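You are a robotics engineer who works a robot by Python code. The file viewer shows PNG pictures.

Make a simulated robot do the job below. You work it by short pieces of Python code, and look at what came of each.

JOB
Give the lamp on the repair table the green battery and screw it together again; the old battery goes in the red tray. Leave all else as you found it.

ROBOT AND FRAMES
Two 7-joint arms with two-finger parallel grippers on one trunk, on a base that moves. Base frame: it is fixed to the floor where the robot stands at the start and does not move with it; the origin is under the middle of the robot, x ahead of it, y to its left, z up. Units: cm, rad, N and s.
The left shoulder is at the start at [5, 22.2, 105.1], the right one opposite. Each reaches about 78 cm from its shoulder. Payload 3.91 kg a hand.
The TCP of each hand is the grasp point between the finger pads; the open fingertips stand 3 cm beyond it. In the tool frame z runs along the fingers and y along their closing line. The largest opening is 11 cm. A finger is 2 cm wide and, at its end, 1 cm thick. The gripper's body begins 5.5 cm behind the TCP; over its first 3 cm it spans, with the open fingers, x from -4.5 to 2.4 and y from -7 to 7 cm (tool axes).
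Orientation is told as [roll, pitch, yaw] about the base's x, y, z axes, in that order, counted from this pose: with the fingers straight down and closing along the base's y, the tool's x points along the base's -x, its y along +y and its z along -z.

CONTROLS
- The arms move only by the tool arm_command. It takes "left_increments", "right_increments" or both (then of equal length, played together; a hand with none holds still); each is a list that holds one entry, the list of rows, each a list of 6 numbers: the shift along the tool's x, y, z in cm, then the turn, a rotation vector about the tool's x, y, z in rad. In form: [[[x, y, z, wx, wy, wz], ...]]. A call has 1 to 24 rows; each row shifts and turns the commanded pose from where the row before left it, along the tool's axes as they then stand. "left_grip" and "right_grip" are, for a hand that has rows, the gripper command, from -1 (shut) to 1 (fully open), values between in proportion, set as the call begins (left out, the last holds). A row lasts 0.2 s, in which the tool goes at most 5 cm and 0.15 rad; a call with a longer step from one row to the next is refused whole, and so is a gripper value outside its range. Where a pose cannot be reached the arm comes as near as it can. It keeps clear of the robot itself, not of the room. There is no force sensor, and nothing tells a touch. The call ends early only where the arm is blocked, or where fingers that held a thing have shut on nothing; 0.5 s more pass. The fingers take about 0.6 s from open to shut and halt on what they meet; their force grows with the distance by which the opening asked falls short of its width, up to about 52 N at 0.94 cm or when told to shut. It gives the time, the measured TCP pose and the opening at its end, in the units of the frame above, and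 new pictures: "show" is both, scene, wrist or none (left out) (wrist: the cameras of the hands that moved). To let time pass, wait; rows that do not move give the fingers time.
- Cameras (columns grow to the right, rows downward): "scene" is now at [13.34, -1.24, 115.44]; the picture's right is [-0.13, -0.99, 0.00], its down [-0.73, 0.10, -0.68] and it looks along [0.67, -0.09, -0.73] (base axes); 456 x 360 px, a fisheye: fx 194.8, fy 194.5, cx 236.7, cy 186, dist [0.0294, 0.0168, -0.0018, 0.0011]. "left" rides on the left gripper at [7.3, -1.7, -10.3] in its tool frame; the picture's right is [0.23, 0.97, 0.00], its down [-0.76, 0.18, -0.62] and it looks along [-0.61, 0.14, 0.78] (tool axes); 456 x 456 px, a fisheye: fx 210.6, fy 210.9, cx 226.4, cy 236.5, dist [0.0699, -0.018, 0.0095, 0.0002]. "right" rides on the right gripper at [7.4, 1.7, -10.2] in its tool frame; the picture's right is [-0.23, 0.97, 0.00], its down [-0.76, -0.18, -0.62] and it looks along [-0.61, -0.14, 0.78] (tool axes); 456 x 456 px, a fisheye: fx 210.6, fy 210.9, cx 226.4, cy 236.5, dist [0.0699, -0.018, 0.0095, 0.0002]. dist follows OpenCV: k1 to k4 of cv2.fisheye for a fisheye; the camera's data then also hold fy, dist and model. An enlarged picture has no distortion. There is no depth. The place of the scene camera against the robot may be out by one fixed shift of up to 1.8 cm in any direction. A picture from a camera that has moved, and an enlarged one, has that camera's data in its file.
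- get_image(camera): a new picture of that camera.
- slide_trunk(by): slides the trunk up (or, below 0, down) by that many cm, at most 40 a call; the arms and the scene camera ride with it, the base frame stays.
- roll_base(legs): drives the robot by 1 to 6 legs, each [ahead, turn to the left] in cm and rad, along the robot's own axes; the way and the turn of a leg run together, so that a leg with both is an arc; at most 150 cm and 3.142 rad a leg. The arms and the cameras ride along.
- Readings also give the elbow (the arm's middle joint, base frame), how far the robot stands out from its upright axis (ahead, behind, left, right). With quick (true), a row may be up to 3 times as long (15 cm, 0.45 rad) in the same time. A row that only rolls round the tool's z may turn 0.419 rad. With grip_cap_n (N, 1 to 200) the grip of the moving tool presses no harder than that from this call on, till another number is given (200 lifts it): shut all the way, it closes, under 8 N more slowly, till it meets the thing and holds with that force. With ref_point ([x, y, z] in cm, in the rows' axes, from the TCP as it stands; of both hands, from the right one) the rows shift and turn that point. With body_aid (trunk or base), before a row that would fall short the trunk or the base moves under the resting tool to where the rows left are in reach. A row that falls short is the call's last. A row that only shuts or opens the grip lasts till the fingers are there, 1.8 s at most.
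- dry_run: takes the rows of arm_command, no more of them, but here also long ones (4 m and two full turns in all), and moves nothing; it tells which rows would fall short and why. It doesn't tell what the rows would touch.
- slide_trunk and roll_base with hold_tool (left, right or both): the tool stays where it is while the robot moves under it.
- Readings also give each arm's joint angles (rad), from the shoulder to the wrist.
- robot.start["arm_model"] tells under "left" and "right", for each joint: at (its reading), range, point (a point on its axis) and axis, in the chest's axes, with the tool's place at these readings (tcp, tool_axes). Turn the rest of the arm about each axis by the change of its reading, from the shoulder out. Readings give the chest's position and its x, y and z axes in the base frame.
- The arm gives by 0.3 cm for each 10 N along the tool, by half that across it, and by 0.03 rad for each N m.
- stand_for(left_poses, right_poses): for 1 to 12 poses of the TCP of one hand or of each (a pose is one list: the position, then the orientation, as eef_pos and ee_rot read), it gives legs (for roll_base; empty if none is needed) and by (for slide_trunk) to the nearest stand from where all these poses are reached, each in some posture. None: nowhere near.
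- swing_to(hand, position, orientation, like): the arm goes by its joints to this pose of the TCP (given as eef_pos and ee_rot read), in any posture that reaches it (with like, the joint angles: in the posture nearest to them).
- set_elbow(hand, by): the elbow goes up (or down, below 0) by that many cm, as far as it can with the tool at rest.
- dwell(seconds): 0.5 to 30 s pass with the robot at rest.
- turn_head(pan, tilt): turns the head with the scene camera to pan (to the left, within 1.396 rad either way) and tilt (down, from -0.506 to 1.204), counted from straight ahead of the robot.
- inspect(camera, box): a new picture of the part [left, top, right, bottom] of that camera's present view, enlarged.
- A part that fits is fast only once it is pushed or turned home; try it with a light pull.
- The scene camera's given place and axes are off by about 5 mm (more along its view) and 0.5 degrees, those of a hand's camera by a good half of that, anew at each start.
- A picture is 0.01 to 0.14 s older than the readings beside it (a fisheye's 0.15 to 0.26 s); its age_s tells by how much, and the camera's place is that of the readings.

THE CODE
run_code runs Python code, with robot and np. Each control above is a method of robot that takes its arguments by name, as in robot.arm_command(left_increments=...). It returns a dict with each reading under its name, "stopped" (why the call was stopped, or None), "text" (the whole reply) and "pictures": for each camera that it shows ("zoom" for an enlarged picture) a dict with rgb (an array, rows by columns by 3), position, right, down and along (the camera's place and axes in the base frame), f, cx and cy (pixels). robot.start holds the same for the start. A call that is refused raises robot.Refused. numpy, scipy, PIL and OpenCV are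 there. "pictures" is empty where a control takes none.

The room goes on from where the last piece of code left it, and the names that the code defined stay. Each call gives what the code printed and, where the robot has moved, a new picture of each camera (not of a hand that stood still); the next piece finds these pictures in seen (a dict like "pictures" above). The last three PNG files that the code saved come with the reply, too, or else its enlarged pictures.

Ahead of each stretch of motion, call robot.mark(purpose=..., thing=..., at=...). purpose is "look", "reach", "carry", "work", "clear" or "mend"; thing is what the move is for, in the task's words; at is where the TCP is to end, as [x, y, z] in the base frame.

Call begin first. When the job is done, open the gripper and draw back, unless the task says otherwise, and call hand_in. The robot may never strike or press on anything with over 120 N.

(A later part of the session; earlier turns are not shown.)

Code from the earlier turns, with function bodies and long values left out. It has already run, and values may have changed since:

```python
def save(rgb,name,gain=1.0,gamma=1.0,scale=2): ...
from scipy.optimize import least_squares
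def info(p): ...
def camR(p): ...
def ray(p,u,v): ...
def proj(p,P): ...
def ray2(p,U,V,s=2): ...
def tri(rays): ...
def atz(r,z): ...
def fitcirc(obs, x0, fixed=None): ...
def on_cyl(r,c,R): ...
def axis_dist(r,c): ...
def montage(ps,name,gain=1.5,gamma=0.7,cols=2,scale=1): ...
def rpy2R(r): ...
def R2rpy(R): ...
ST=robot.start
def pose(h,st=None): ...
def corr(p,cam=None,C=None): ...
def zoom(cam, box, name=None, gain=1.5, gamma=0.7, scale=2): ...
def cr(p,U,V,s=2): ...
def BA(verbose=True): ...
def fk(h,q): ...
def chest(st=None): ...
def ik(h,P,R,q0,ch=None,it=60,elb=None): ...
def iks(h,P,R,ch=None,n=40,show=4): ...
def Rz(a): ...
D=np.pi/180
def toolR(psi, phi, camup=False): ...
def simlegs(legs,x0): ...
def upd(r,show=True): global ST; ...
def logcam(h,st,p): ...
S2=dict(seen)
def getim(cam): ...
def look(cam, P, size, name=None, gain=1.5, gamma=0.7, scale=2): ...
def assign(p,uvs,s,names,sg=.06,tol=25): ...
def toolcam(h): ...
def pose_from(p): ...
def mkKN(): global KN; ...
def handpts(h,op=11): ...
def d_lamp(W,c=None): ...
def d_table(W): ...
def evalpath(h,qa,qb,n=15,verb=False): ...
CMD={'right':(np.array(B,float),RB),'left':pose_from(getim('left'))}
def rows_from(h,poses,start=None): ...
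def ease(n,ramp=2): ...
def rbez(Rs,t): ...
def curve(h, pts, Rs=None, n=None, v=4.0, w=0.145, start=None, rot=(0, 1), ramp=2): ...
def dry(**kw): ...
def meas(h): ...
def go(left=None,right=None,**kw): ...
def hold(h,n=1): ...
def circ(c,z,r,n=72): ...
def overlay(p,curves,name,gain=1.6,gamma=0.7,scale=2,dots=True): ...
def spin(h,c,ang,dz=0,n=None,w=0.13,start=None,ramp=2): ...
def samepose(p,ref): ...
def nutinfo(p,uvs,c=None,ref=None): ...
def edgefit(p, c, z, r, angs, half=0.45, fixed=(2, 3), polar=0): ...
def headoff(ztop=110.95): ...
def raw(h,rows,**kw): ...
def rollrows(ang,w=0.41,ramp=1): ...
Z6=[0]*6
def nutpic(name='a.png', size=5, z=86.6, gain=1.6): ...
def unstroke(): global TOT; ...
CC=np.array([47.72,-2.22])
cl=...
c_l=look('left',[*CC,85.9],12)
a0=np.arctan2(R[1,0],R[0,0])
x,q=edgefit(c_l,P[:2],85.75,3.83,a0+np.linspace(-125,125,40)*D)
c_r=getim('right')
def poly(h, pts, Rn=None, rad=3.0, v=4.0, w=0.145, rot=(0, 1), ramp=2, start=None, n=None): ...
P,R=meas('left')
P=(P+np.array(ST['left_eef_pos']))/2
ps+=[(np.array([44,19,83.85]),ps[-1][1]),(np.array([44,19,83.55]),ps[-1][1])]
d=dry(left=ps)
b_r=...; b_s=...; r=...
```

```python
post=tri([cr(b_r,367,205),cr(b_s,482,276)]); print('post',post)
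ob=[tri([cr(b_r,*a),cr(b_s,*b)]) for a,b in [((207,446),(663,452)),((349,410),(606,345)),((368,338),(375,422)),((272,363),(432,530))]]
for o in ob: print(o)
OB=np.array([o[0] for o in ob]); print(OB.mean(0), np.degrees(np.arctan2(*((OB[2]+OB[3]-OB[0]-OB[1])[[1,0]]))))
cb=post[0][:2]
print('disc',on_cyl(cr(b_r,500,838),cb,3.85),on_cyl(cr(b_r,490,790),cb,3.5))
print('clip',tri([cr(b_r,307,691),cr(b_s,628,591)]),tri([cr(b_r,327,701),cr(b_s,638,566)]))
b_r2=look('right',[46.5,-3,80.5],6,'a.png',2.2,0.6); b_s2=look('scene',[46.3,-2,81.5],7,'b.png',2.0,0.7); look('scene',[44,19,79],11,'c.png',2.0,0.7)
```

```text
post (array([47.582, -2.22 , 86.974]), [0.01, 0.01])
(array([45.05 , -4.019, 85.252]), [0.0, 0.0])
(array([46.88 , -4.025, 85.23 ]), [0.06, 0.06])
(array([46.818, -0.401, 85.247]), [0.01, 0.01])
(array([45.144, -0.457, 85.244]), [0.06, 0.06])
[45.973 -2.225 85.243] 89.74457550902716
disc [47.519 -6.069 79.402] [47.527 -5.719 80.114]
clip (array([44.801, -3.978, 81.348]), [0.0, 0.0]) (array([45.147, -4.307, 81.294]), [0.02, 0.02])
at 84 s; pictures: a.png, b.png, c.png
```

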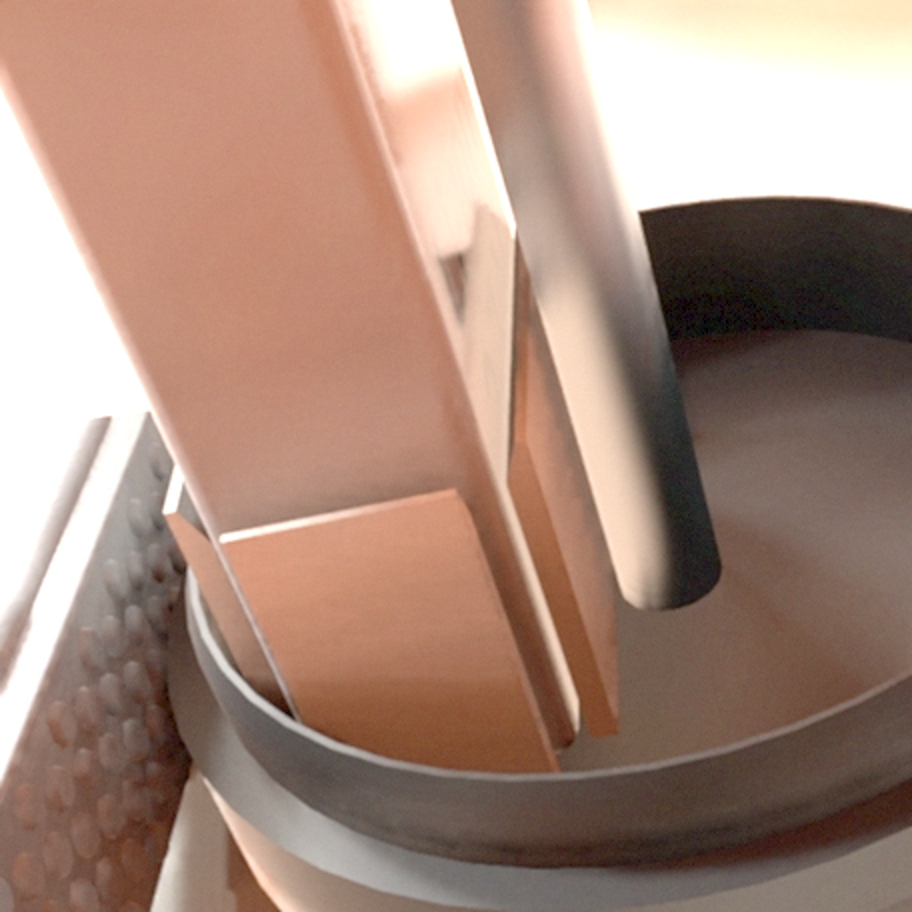

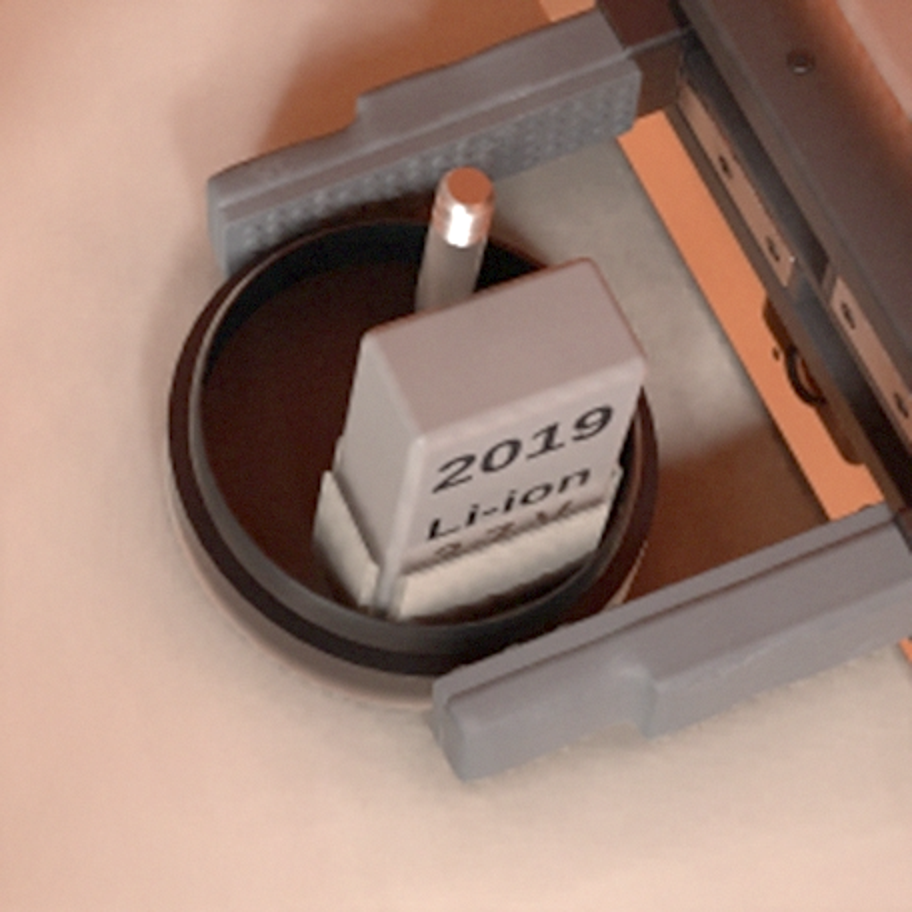

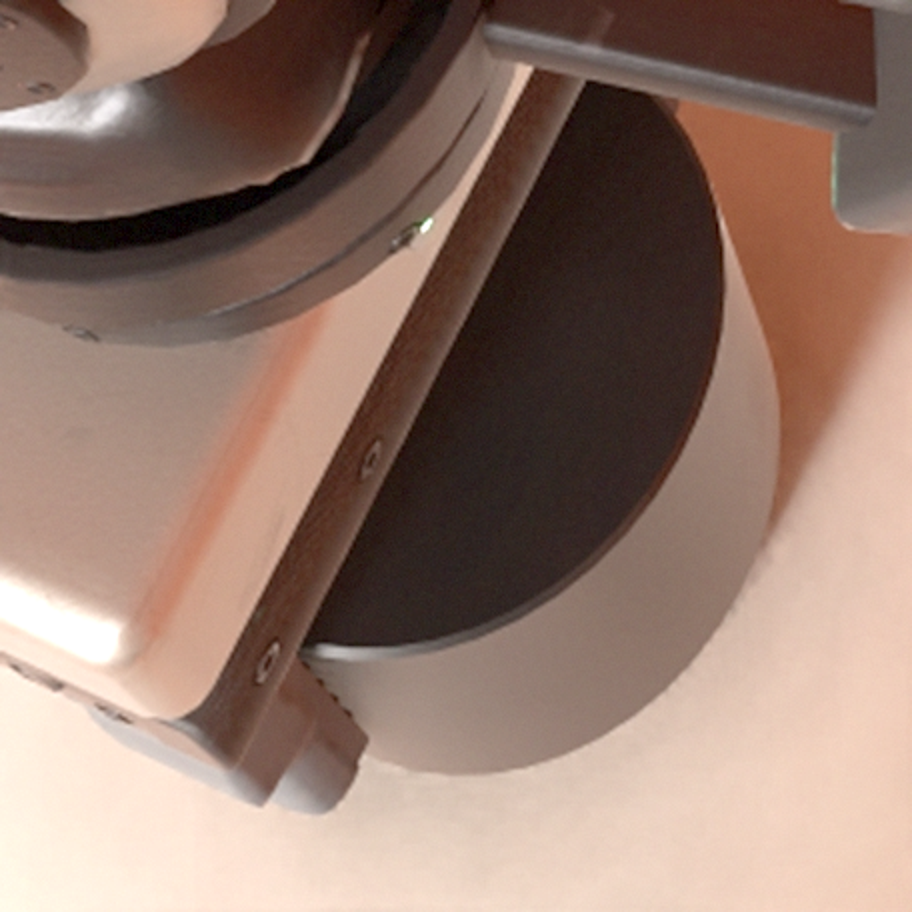

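```python
robot.mark(purpose='clear',thing='lamp cover',at=[44,19,89])
r=raw('left',[[0,0,0.12,0,0,0],Z6],left_grip=0.75)
PCOVPARK=meas('left')
P,R=meas('left'); CMD['left']=(P,R)
ps1=curve('left',[P+[0,0,6],[44.3,16,90.5]],toolR(42*D,0),n=4,ramp=1)
ps=poly('left',[P+[0,0,9.5],[46.1,-2.05,93],[46.1,-2.05,89.3]],toolR(0,0),rad=[(6,9),(7,3.5)],rot=(0.15,0.9),v=4)
print(np.array([p_[0] for p_ in ps])); d=dry(left=ps)
```

```text
t 84.5 stopped None chest [14.32, 17.94, 120.12]
left P [44.007 19.101 83.52 ] [43.99, 19.05, 83.46] toolz [ 0.004 -0.002 -1.   ] yaw 50.0 open 9.63 
   q [1.372, 0.459, -2.033, 2.087, 1.112, -1.201, 2.841] elbow [52.73, 44.13, 113.63]
["left joints allow a turn about the tool's z of: [6.109, -0.873]"]
[[44.007 19.101 84.629]
 [44.007 19.101 86.846]
 [44.084 18.322 90.03 ]
 [44.335 15.793 92.091]
 [44.651 12.591 92.882]
 [44.978  9.286 93.011]
 [45.306  5.977 93.008]
 [45.633  2.671 92.895]
 [45.947 -0.5   92.023]
 [46.087 -1.918 90.395]
 [46.1   -2.05  89.3  ]]
every row is in reach
at 85 s; pictures: scene, left
```

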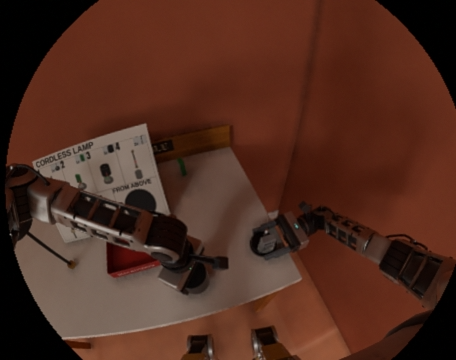

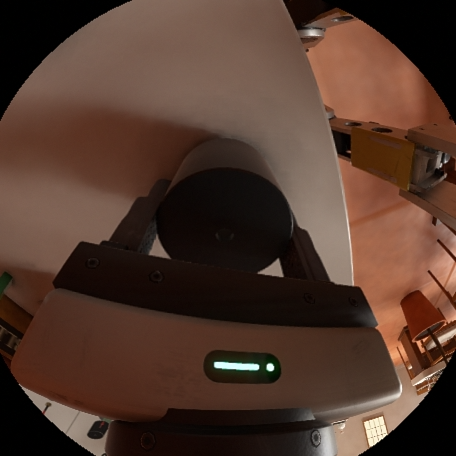

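```python
robot.mark(purpose='reach',thing='old battery',at=[46.1,-2.05,85.5])
r=go(left=ps+[ps[-1]],right=hold('right',len(ps)+1),grip_cap_n=40)
o_l=look('left',[46.3,-2.1,84],11,'a.png',1.6)
```

```text
t 87.2 stopped None chest [14.32, 17.93, 120.19]
left P [46.217 -2.127 89.188] err [ 0.117 -0.077 -0.112] roterr [ 0.003 -0.001  0.001] open 9.63 
   q [1.445, -0.185, -1.843, 1.365, 1.499, -1.306, 1.785] elbow [50.36, 25.43, 115.85]
right P [47.667 -3.739 79.49 ] err [-0.153  0.121  0.09 ] roterr [ 0.002 -0.005  0.001] open 7.65 
   q [0.454, 0.567, -0.881, 0.937, -0.766, 1.497, -2.122] elbow [23.78, -21.92, 97.3]
["left joints allow a turn about the tool's z of: [4.712, -1.222]", "right joints allow a turn about the tool's z of: [5.585, -0.873]"]
at 87 s; pictures: scene, left, a.png
```

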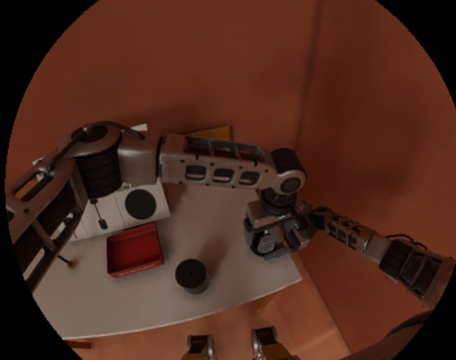

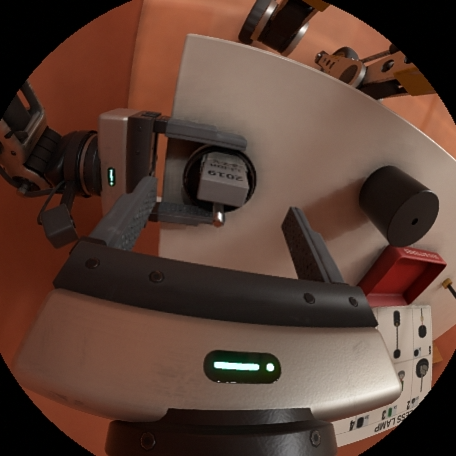

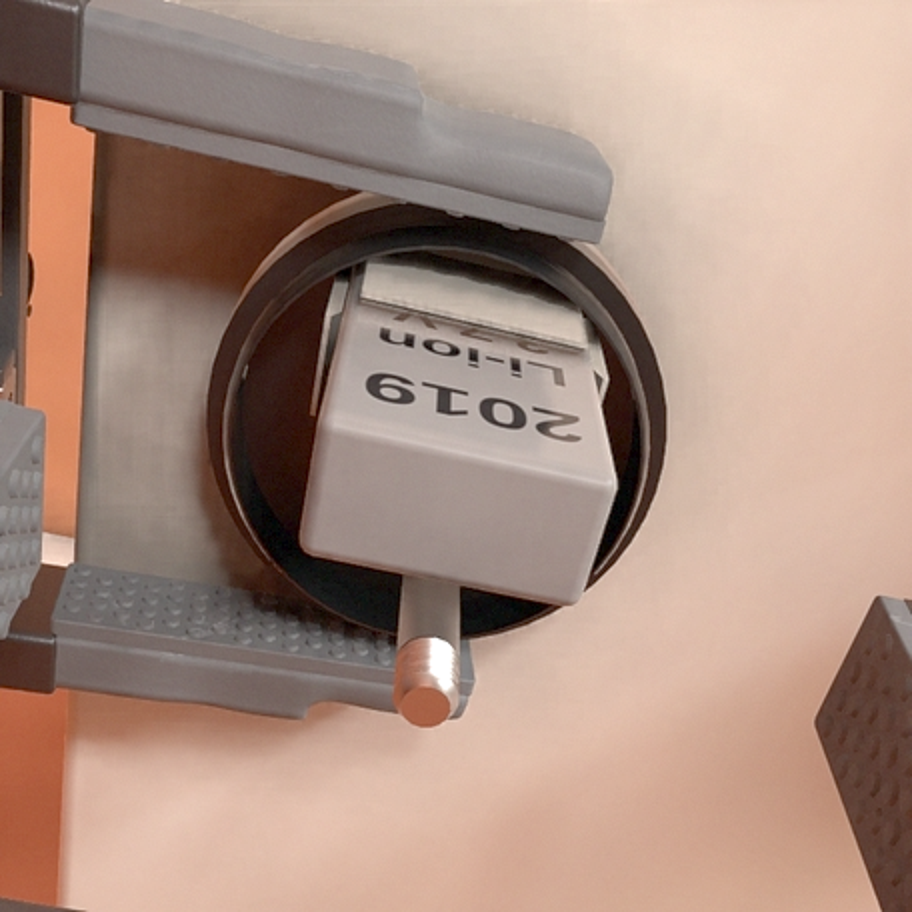

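```python
pts=np.array([atz(cr(o_l,*q),85.2) for q in [(314,428),(299,556),(581,608),(619,484)]]); print(pts,pts.mean(0),atz(cr(o_l,426,706),86.95))
P,R=meas('left'); CMD['left']=(P,R)
g=pts.mean(0)
ps=curve('left',[[g[0],g[1],85.4]],toolR(0,0),n=4,ramp=1)
r=go(left=ps+[ps[-1]],left_grip=-0.05)
o_l=look('left',[46.3,-2.1,84],10,'a.png',1.6); o_r=look('right',[46.3,-2.1,83],10,'b.png',1.8,0.6)
```

```text
[[45.341 -4.062 85.2  ]
 [47.049 -3.982 85.2  ]
 [46.946 -0.317 85.2  ]
 [45.181 -0.358 85.2  ]] [46.129 -2.18  85.2  ] [47.722 -2.153 86.95 ]
t 88.6 stopped None chest [14.32, 17.93, 120.19]
left P [45.941 -2.147 85.508] err [-0.189  0.033  0.108] roterr [-0.001 -0.001 -0.002] open 5.41 
   q [1.368, -0.202, -1.89, 1.314, 1.443, -1.253, 1.777] elbow [49.94, 25.12, 113.81]
["left joints allow a turn about the tool's z of: [4.712, -1.222]"]
at 89 s; pictures: scene, left, a.png, b.png
```

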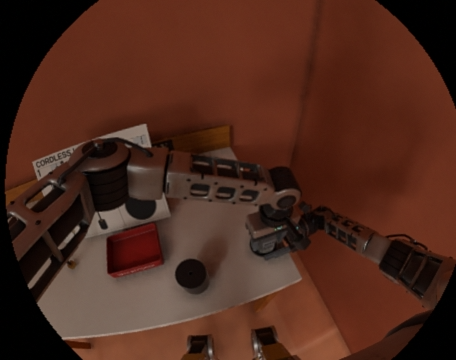

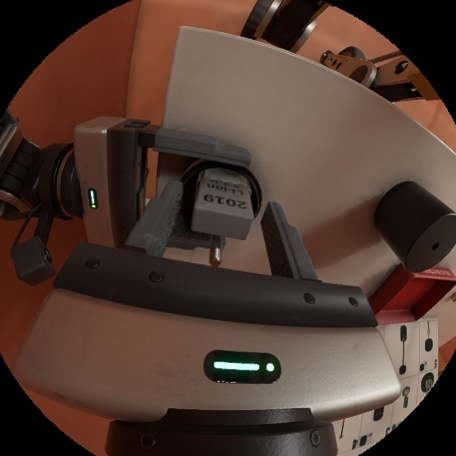

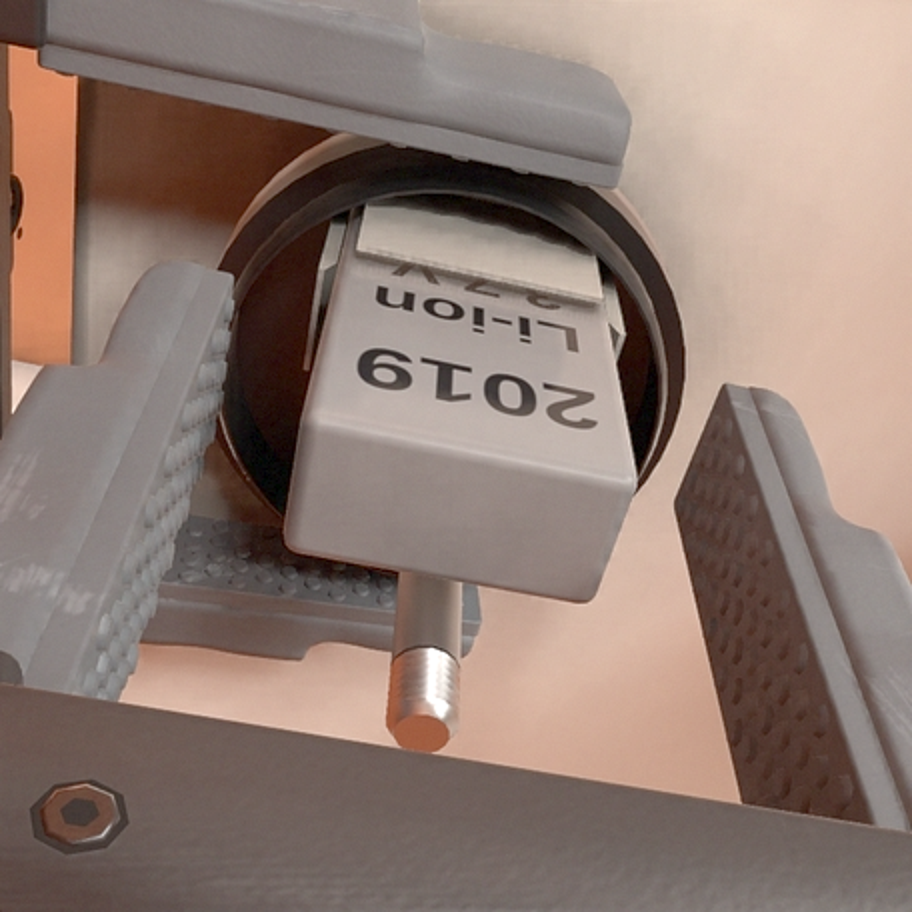

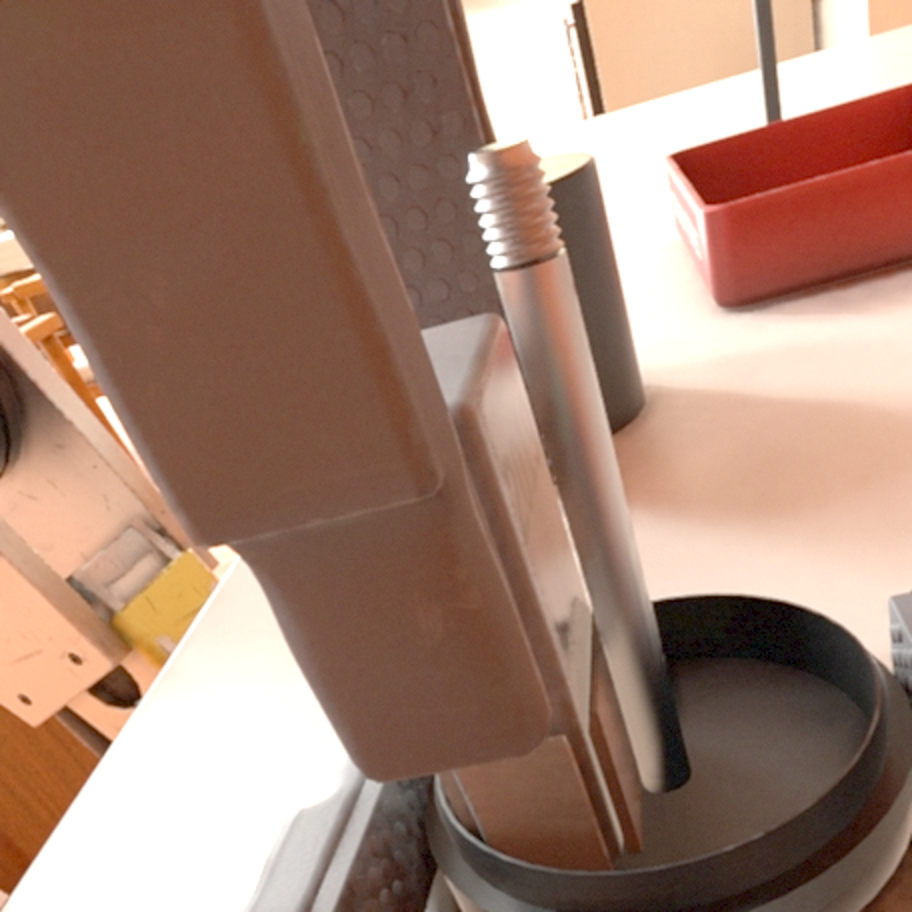

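```python
robot.mark(purpose='work',thing='old battery',at=[46.1,-2.15,89])
r=raw('left',[Z6,Z6,Z6]+[[0,0,-z,0,0,0] for z in (0.25,0.4,0.4,0.4)]+[Z6],left_grip=-1,grip_cap_n=35)
o_r=look('right',[46.3,-2.1,83],12,'b.png',1.8,0.6); o_l=look('left',[46.3,-2.1,84],10,'a.png',1.6); print(r['right_eef_pos'],r['right_opening'])
```

```text
t 91.1 stopped None chest [14.33, 17.93, 120.19]
left P [46.067 -2.287 86.737] [46.15, -2.22, 86.83] toolz [ 0.001 -0.005 -1.   ] yaw -0.2 open 3.65 
   q [1.391, -0.194, -1.868, 1.337, 1.452, -1.276, 1.784] elbow [50.09, 25.07, 114.14]
["left joints allow a turn about the tool's z of: [4.712, -1.222]"]
[47.78, -3.69, 79.56] 7.65
at 91 s; pictures: scene, left, b.png, a.png
```

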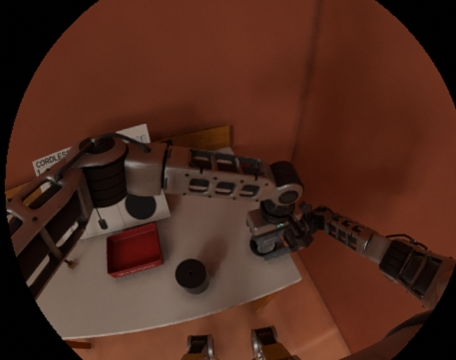

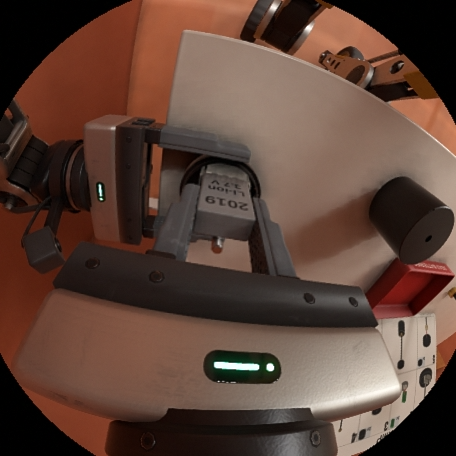

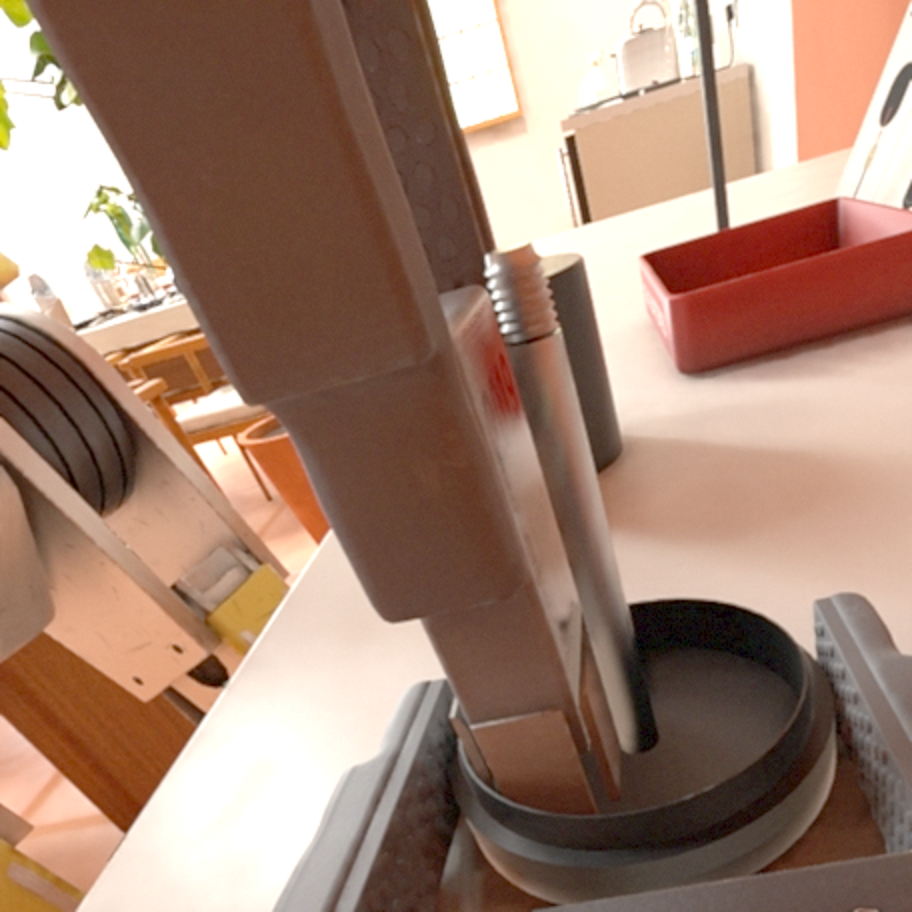

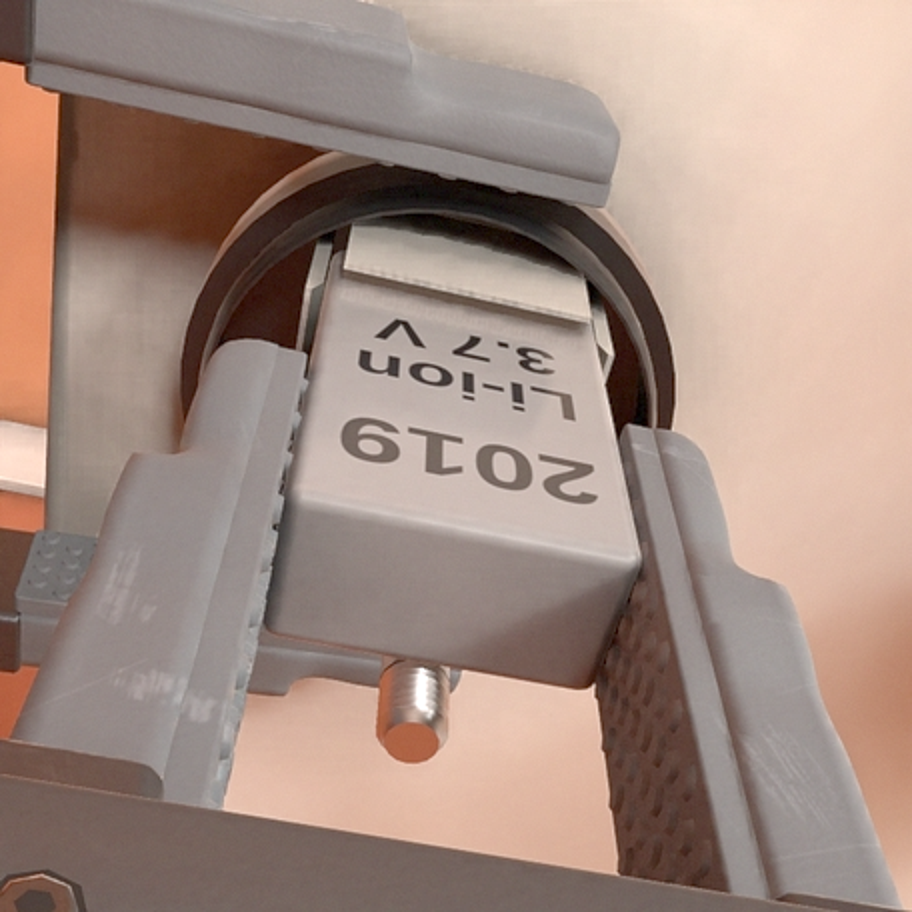

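```python
print('rim h',axis_dist(cr(b_r,537,262),[50.3,27.2]),axis_dist(cr(b_r,553,337),[50.3,27.2]))
print([atz(cr(S2['left'],*q,1),81.4) for q in [(251,81),(324,87),(321,138),(250,134)]])
P,R=meas('left'); P=(P+np.array(ST['left_eef_pos']))/2; CMD['left']=(P,R)
TR=np.array([56,33.])
ps=poly('left',[[46.08,-2.2,96],[*TR,95],[*TR,85.6]],toolR(0,0),rad=[(3.5,6),(12,9)],v=3.8)
print(np.array([p_[0] for p_ in ps])); d=dry(left=ps)
```

```text
rim h (-0.466, 81.14) (-0.7, 77.98)
[array([50.85 , 26.007, 81.4  ]), array([50.01 , 42.465, 81.4  ]), array([62.024, 43.88 , 81.4  ]), array([62.748, 26.531, 81.4  ])]
[[46.105 -2.247 87.967]
 [46.097 -2.233 90.334]
 [46.163 -1.941 93.842]
 [46.942  0.853 95.653]
 [47.9    4.259 95.816]
 [48.863  7.675 95.719]
 [49.826 11.091 95.622]
 [50.788 14.507 95.525]
 [51.751 17.923 95.428]
 [52.714 21.339 95.331]
 [53.672 24.74  95.018]
 [54.599 28.027 94.077]
 [55.397 30.86  92.136]
 [55.881 32.579 89.108]
 [55.993 32.974 86.783]
 [56.    33.    85.6  ]]
every row is in reach
at 91 s; pictures: scene
```

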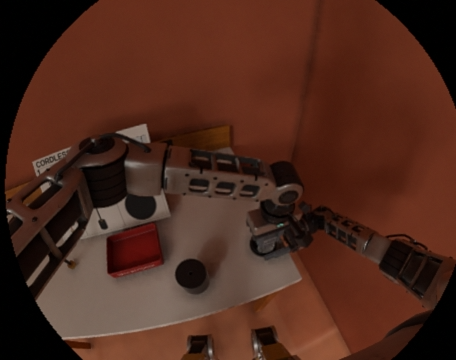

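```python
ps+=[(np.array([*TR,85.15]),ps[-1][1]),(np.array([*TR,84.8]),ps[-1][1])]
robot.mark(purpose='carry',thing='old battery',at=[56,33,84.8])
r=go(left=ps+[ps[-1]]); print(r['left_eef_pos'])
t_l=look('left',[*TR,79],16,'a.png',1.6)
e_r=look('right',[46.3,-2.2,81],8,'b.png',1.8,0.6); e_s=look('scene',[46.3,-2.2,81.5],8,'c.png',1.8,0.7)
```

```text
t 95.0 stopped None chest [14.36, 17.91, 120.04]
left P [55.931 33.252 85.126] err [-0.069  0.252  0.326] roterr [ 0.004 -0.001 -0.002] open 3.65 
   q [1.461, 0.948, -2.002, 1.946, 1.297, -1.122, 1.285] elbow [47.21, 56.97, 117.02]
["left joints allow a turn about the tool's z of: [4.363, -1.745]"]
[55.87, 33.27, 85.15]
at 95 s; pictures: scene, left, a.png, b.png, c.png
```

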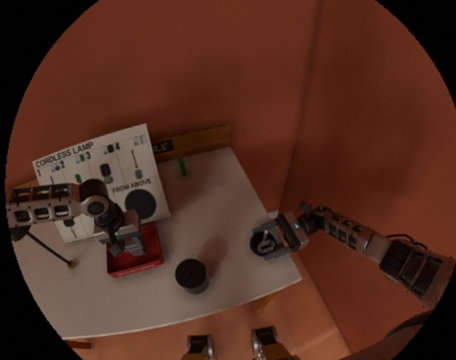

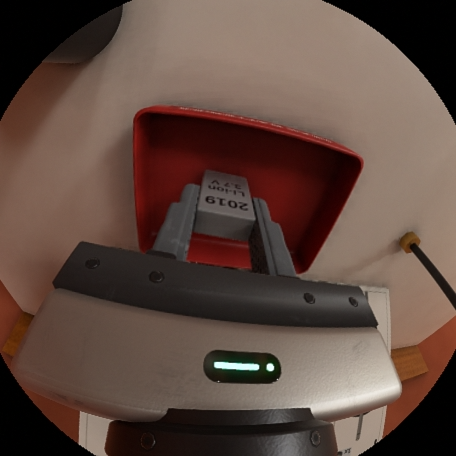

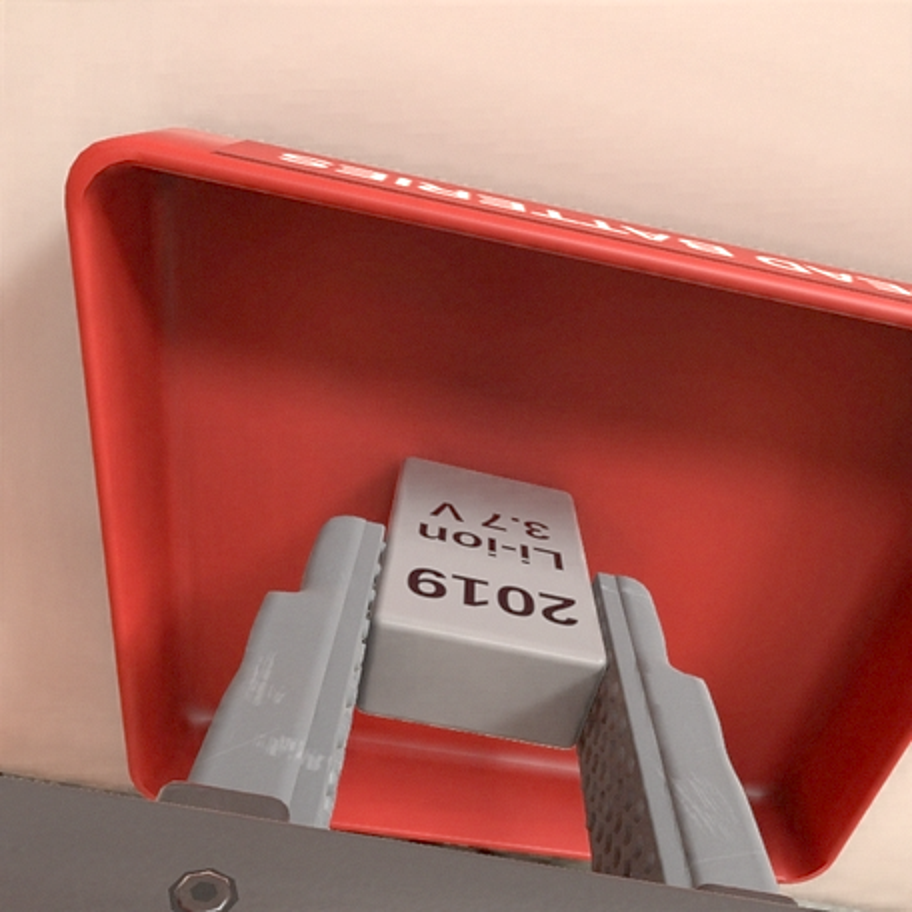

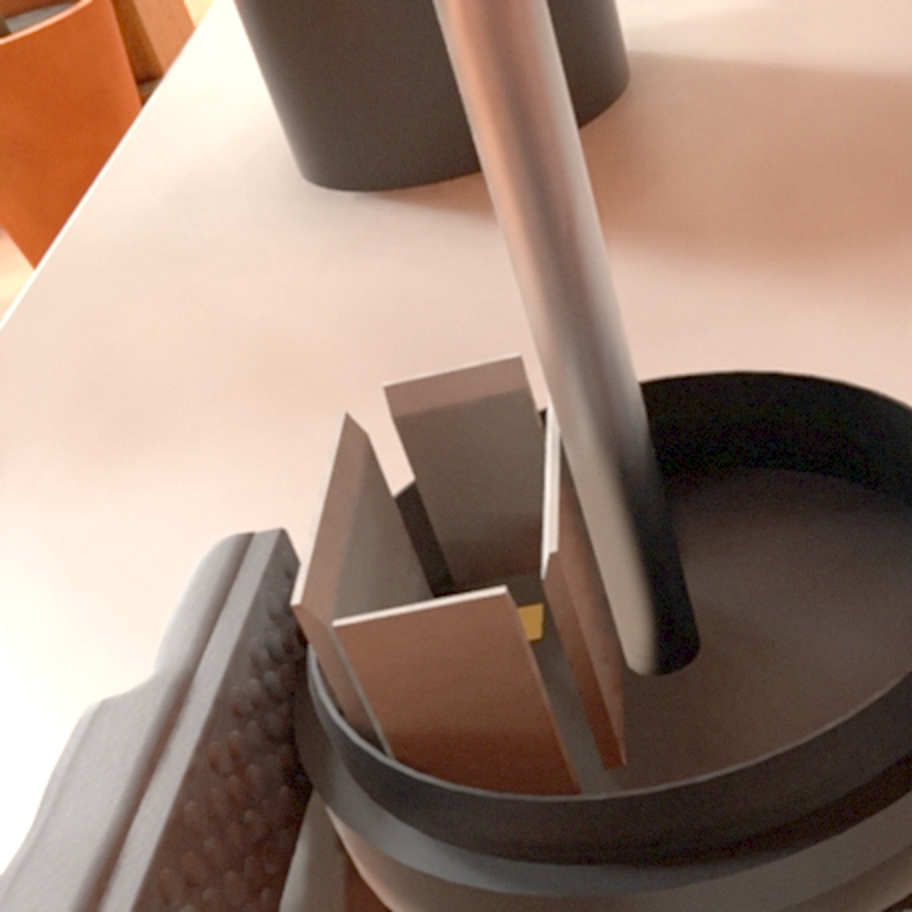

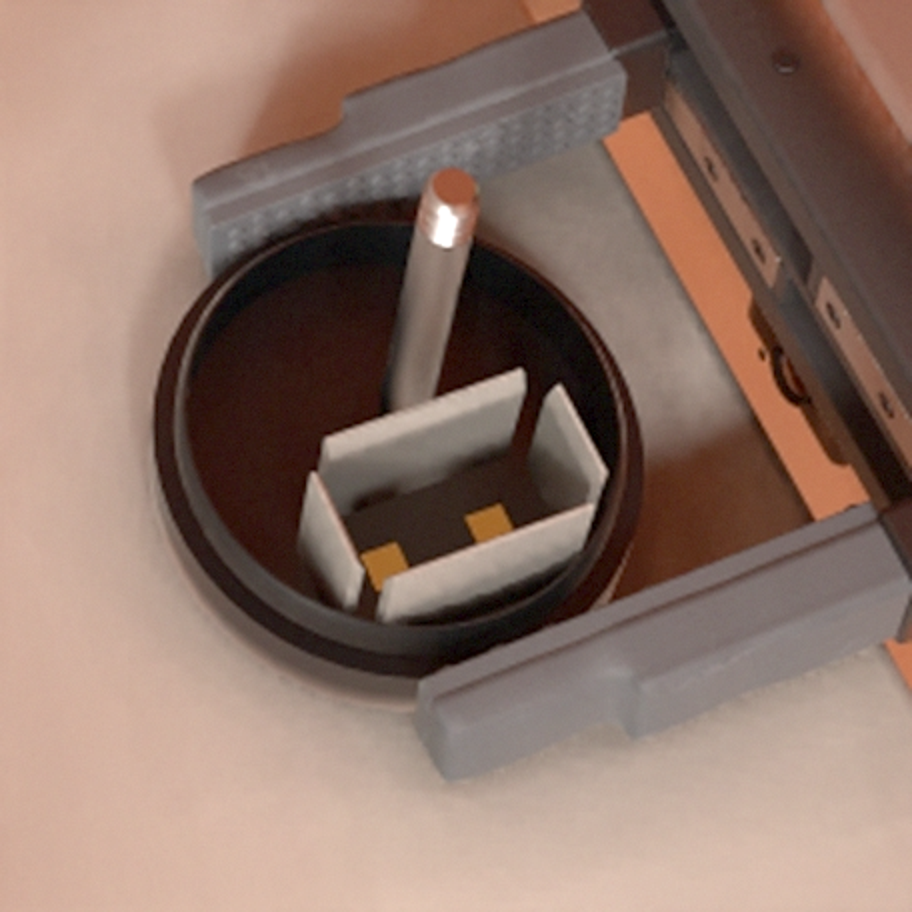

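```python
clip=[tri([cr(e_r,*a),cr(e_s,*b)]) for a,b in [((291,604),(592,506)),((345,411),(384,580)),((384,384),(363,571)),((521,355),(313,472)),((332,625),(609,473)),((507,589),(559,383))]]
for c_ in clip: print(c_)
BG=np.array([85.66,14.57,84.35]); psiG=12.8*D; PHI=55*D
def batgrasp(top,psi):
    R=toolR(psi,PHI); u=np.array([np.cos(psi),np.sin(psi),0])
    return top-0.6*u+[0,0,-1.1]-R@[-1,0,3],R
PG,RG=batgrasp(BG,psiG); print(PG)
def d_card(W):
    a=np.array([66.4,78.0]);b=np.array([82,104.3]); q=W[:,[0,2]]; t=np.clip((q-a)@(b-a)/((b-a)@(b-a)),0,1)
    dd=np.linalg.norm(q-a-np.outer(t,b-a),axis=1)
    ins=((q-a)@np.array([26.3,-15.6])>0)&(q[:,0]<86.5)&(q[:,1]<104.3); dd[ins]=0
    return np.hypot(dd,np.maximum(21.8-W[:,1],0)).min()
P,R=meas('left'); CMD['left']=(P,R)
PPRE=PG-4.5*RG[:,2]
ps=poly('left',[P+[0,0,9],[64,12,93],PPRE],RG,rad=[(5.5,8),(12,10)],rot=(0.12,0.95),v=4)
for p_,R_ in ps+[(PG,RG)]:
    W=p_+handpts('left',5.5)@R_.T; print(p_,round(d_card(W),1),round(d_table(W),1))
d=dry(left=ps+[(PG,RG)])
print(ik('left',PG,RG,[1.3,0,-2,0.6,0,-0.7,2]))
```

```text
(array([44.827, -3.888, 81.278]), [0.01, 0.01])
(array([44.845, -0.512, 81.229]), [0.01, 0.01])
(array([45.162, -0.241, 81.255]), [0.09, 0.09])
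(array([46.725, -0.201, 81.263]), [0.01, 0.01])
(array([45.237, -4.347, 81.286]), [0.03, 0.03])
(array([46.768, -4.309, 81.291]), [0.01, 0.01])
[82.119 13.766 84.152]
[55.931 33.252 86.404] 10.9 5.5
[55.934 33.244 88.961] 12.2 8.1
[56.486 31.79  92.336] 13.2 11.3
[57.746 28.473 93.651] 12.5 12.6
[59.105 24.893 93.683] 11.2 12.5
[60.528 21.34  93.463] 10.1 12.3
[62.396 18.026 93.029] 8.4 11.9
[64.891 15.231 92.272] 6.4 11.2
[68.012 13.341 91.152] 5.0 10.2
[71.489 12.593 89.757] 4.8 9.0
[75.01  12.719 88.249] 4.6 6.8
[77.353 12.872 87.238] 2.7 5.2
[78.525 12.949 86.733] 2.0 4.7
[82.119 13.766 84.152] 1.1 2.1
every row is in reach
(array([ 1.178, -0.06 , -1.868,  0.581,  0.442, -0.964,  1.763]), np.float64(1.7608409332778683e-05), array([ 49.638,  29.341, 108.181]), array([1.789, 0.341, 0.697, 0.546, 2.42 , 1.043, 1.239]))
at 95 s; pictures: scene
```

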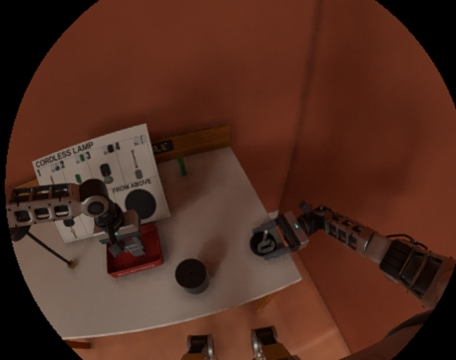

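```python
robot.mark(purpose='clear',thing='old battery',at=[56,33,90])
r=raw('left',[[0,0,-0.2,0,0,0],Z6],left_grip=0.0)
P,R=meas('left'); CMD['left']=(P,R)
if ST['left_opening']>5:
    ps=poly('left',[P+[0,0,9],[64,12,93],PPRE],RG,rad=[(5.5,8),(12,10)],rot=(0.12,0.95),v=4)
    robot.mark(purpose='reach',thing='green battery',at=[float(v) for v in PG])
    r=go(left=ps+[ps[-1]]*2); print(r['right_eef_pos'])
    g_l=look('left',BG-[0,0,2.5],12,'a.png',1.6); g_r=look('right',BG-[2,0,1],14,'b.png',1.6); g_s=look('scene',BG-[2,0,0],20,'c.png',1.8)
```

```text
t 95.8 stopped None chest [14.37, 17.91, 120.03]
left P [55.806 33.17  85.239] [55.9, 33.09, 85.19] toolz [ 0.002  0.005 -1.   ] yaw -0.1 open 5.45 
   q [1.463, 0.948, -2.0, 1.953, 1.297, -1.126, 1.29] elbow [47.21, 56.97, 117.02]
["left joints allow a turn about the tool's z of: [4.363, -1.745]"]
t 99.0 stopped None chest [14.37, 17.92, 120.02]
left P [78.593 12.893 86.88 ] err [ 0.068 -0.056  0.147] roterr [-0.001  0.006  0.004] open 5.45 
   q [1.337, 0.023, -2.056, 0.944, 0.581, -1.141, 1.936] elbow [51.96, 31.44, 112.15]
["left joints allow a turn about the tool's z of: [5.061, -1.92]"]
[47.79, -3.69, 79.56]
at 99 s; pictures: scene, left, a.png, b.png, c.png
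```

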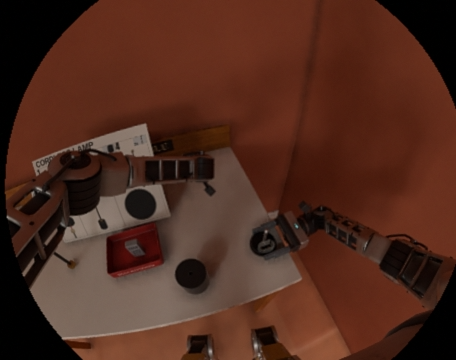

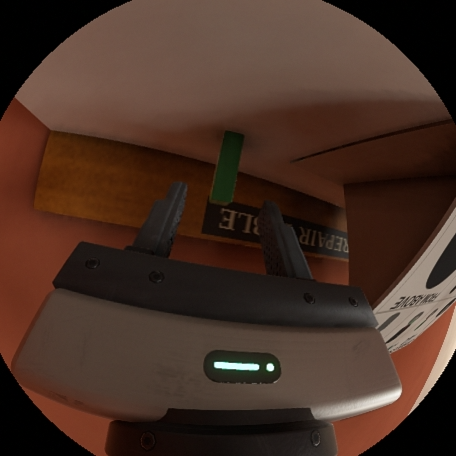

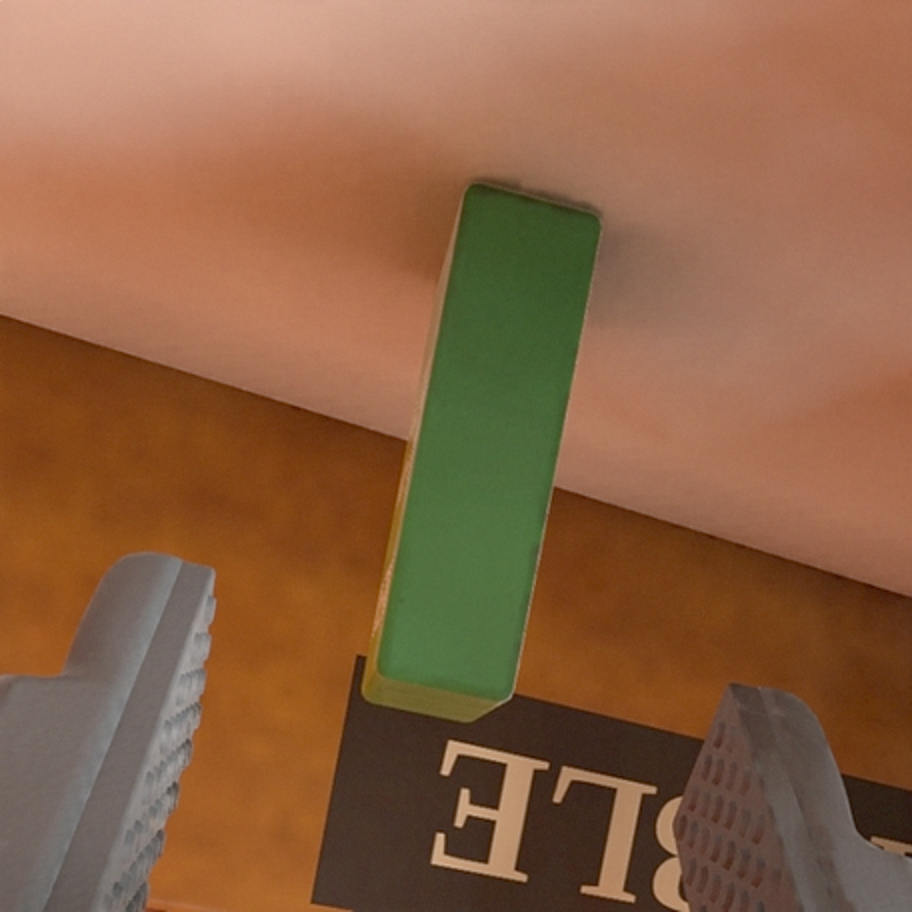

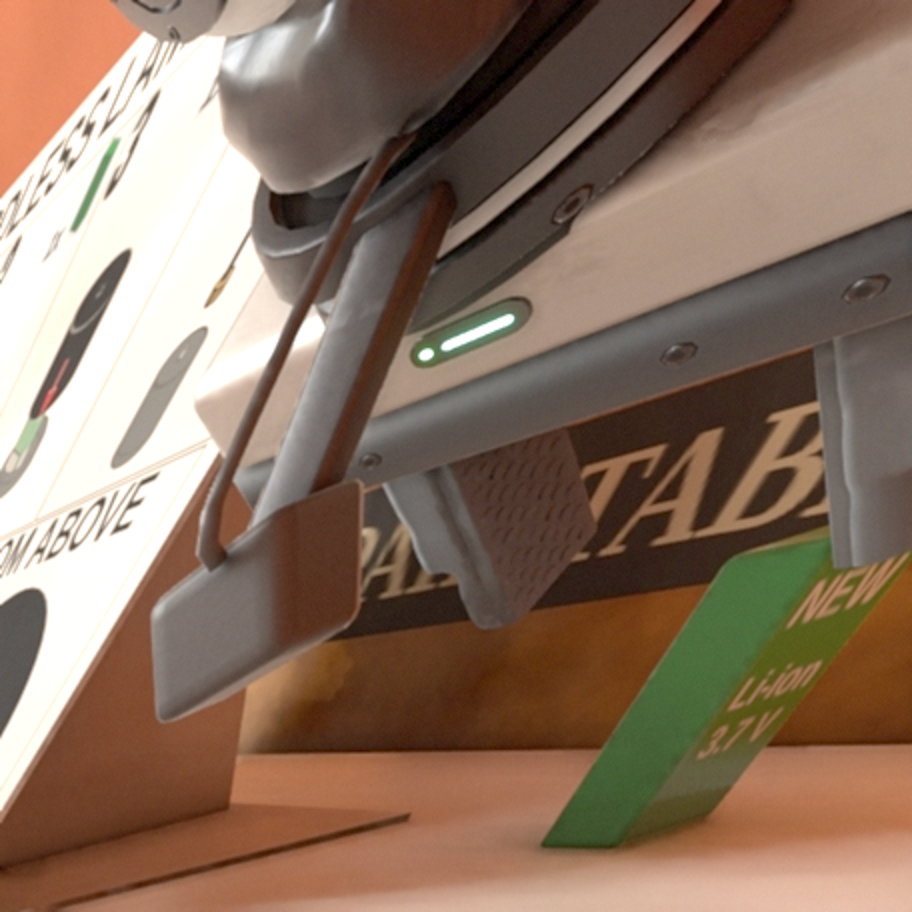

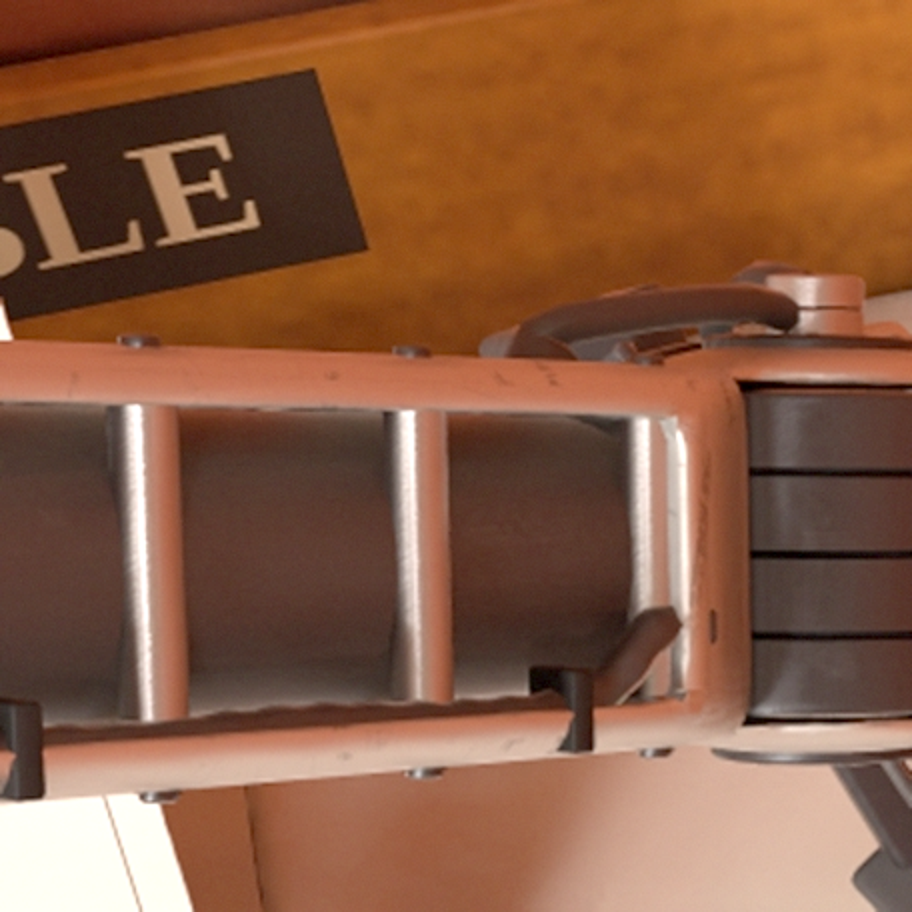

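```python
BW,BT,BH=3.65,1.8,6.5
def batpts(top,psi,Rt=None):
    R=Rz(psi) if Rt is None else Rt
    return {(a,b,c):top+R@[a*BW/2,b*BT/2,-c*BH] for a in(-1,1) for b in(-1,1) for c in (0,1)}
def fitbat(obs,top0,psi0):
    def f(v):
        B_=batpts(v[:3],v[3]); r=[]
        for p,k,uv in obs:
            o,d=cr(p,*uv); e=B_[k]-o; r.append(e-(e@d)*d)
        return np.concatenate(r)
    s_=least_squares(f,[*top0,psi0]); return s_.x[:3],s_.x[3],np.abs(s_.fun).max()
obs=[(g_l,(-1,-1,1),(466,180)),(g_l,(-1,1,1),(604,213)),(g_l,(-1,-1,0),(376,674)),(g_l,(-1,1,0),(513,704)),(g_l,(1,-1,0),(359,700)),(g_l,(1,1,0),(470,725))]
top,psi,e=fitbat(obs,BG,psiG); print(top,psi/D,e)
print(tri([cr(g_l,466,180),cr(g_r,616,850)]),tri([cr(g_l,604,213),cr(g_r,539,847)]),tri([cr(g_l,513,704),cr(g_r,727,557)]))
```

```text
[85.788 14.722 84.717] 12.456943508507822 0.04907465923661647
(array([84.712, 13.582, 77.916]), [0.08, 0.08]) (array([84.225, 15.398, 77.939]), [0.04, 0.04]) (array([84.023, 15.357, 84.617]), [0.08, 0.08])
at 99 s; pictures: none, as the robot has not moved
```

```python
BH=6.55
top,psi,e=fitbat(obs,BG,psiG); print(top,psi/D,e)
PG,RG=batgrasp(top-[0,0,0.05],12.6*D)
CMD['left']=meas('left')
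ps=curve('left',[PG],RG,n=4,ramp=1)
r=go(left=ps+[ps[-1]],left_grip=-0.35); print(r['right_eef_pos'])
g_l2=look('left',BG-[1.5,0,3],12,'a.png',2.0); g_r2=look('right',BG-[1,0,2],10,'b.png',1.8)
```

```text
[85.907 14.76  84.704] 12.433407614340021 0.055236096150998115
t 100.2 stopped None chest [14.37, 17.92, 120.02]
left P [82.302 14.16  84.481] err [-0.062  0.192  0.025] roterr [-0.002 -0.003  0.001] open 3.53 
   q [1.241, -0.052, -2.044, 0.623, 0.578, -0.946, 1.834] elbow [50.26, 29.28, 109.67]
["left joints allow a turn about the tool's z of: [4.887, -1.396]"]
[47.79, -3.69, 79.56]
at 100 s; pictures: scene, left, a.png, b.png
```

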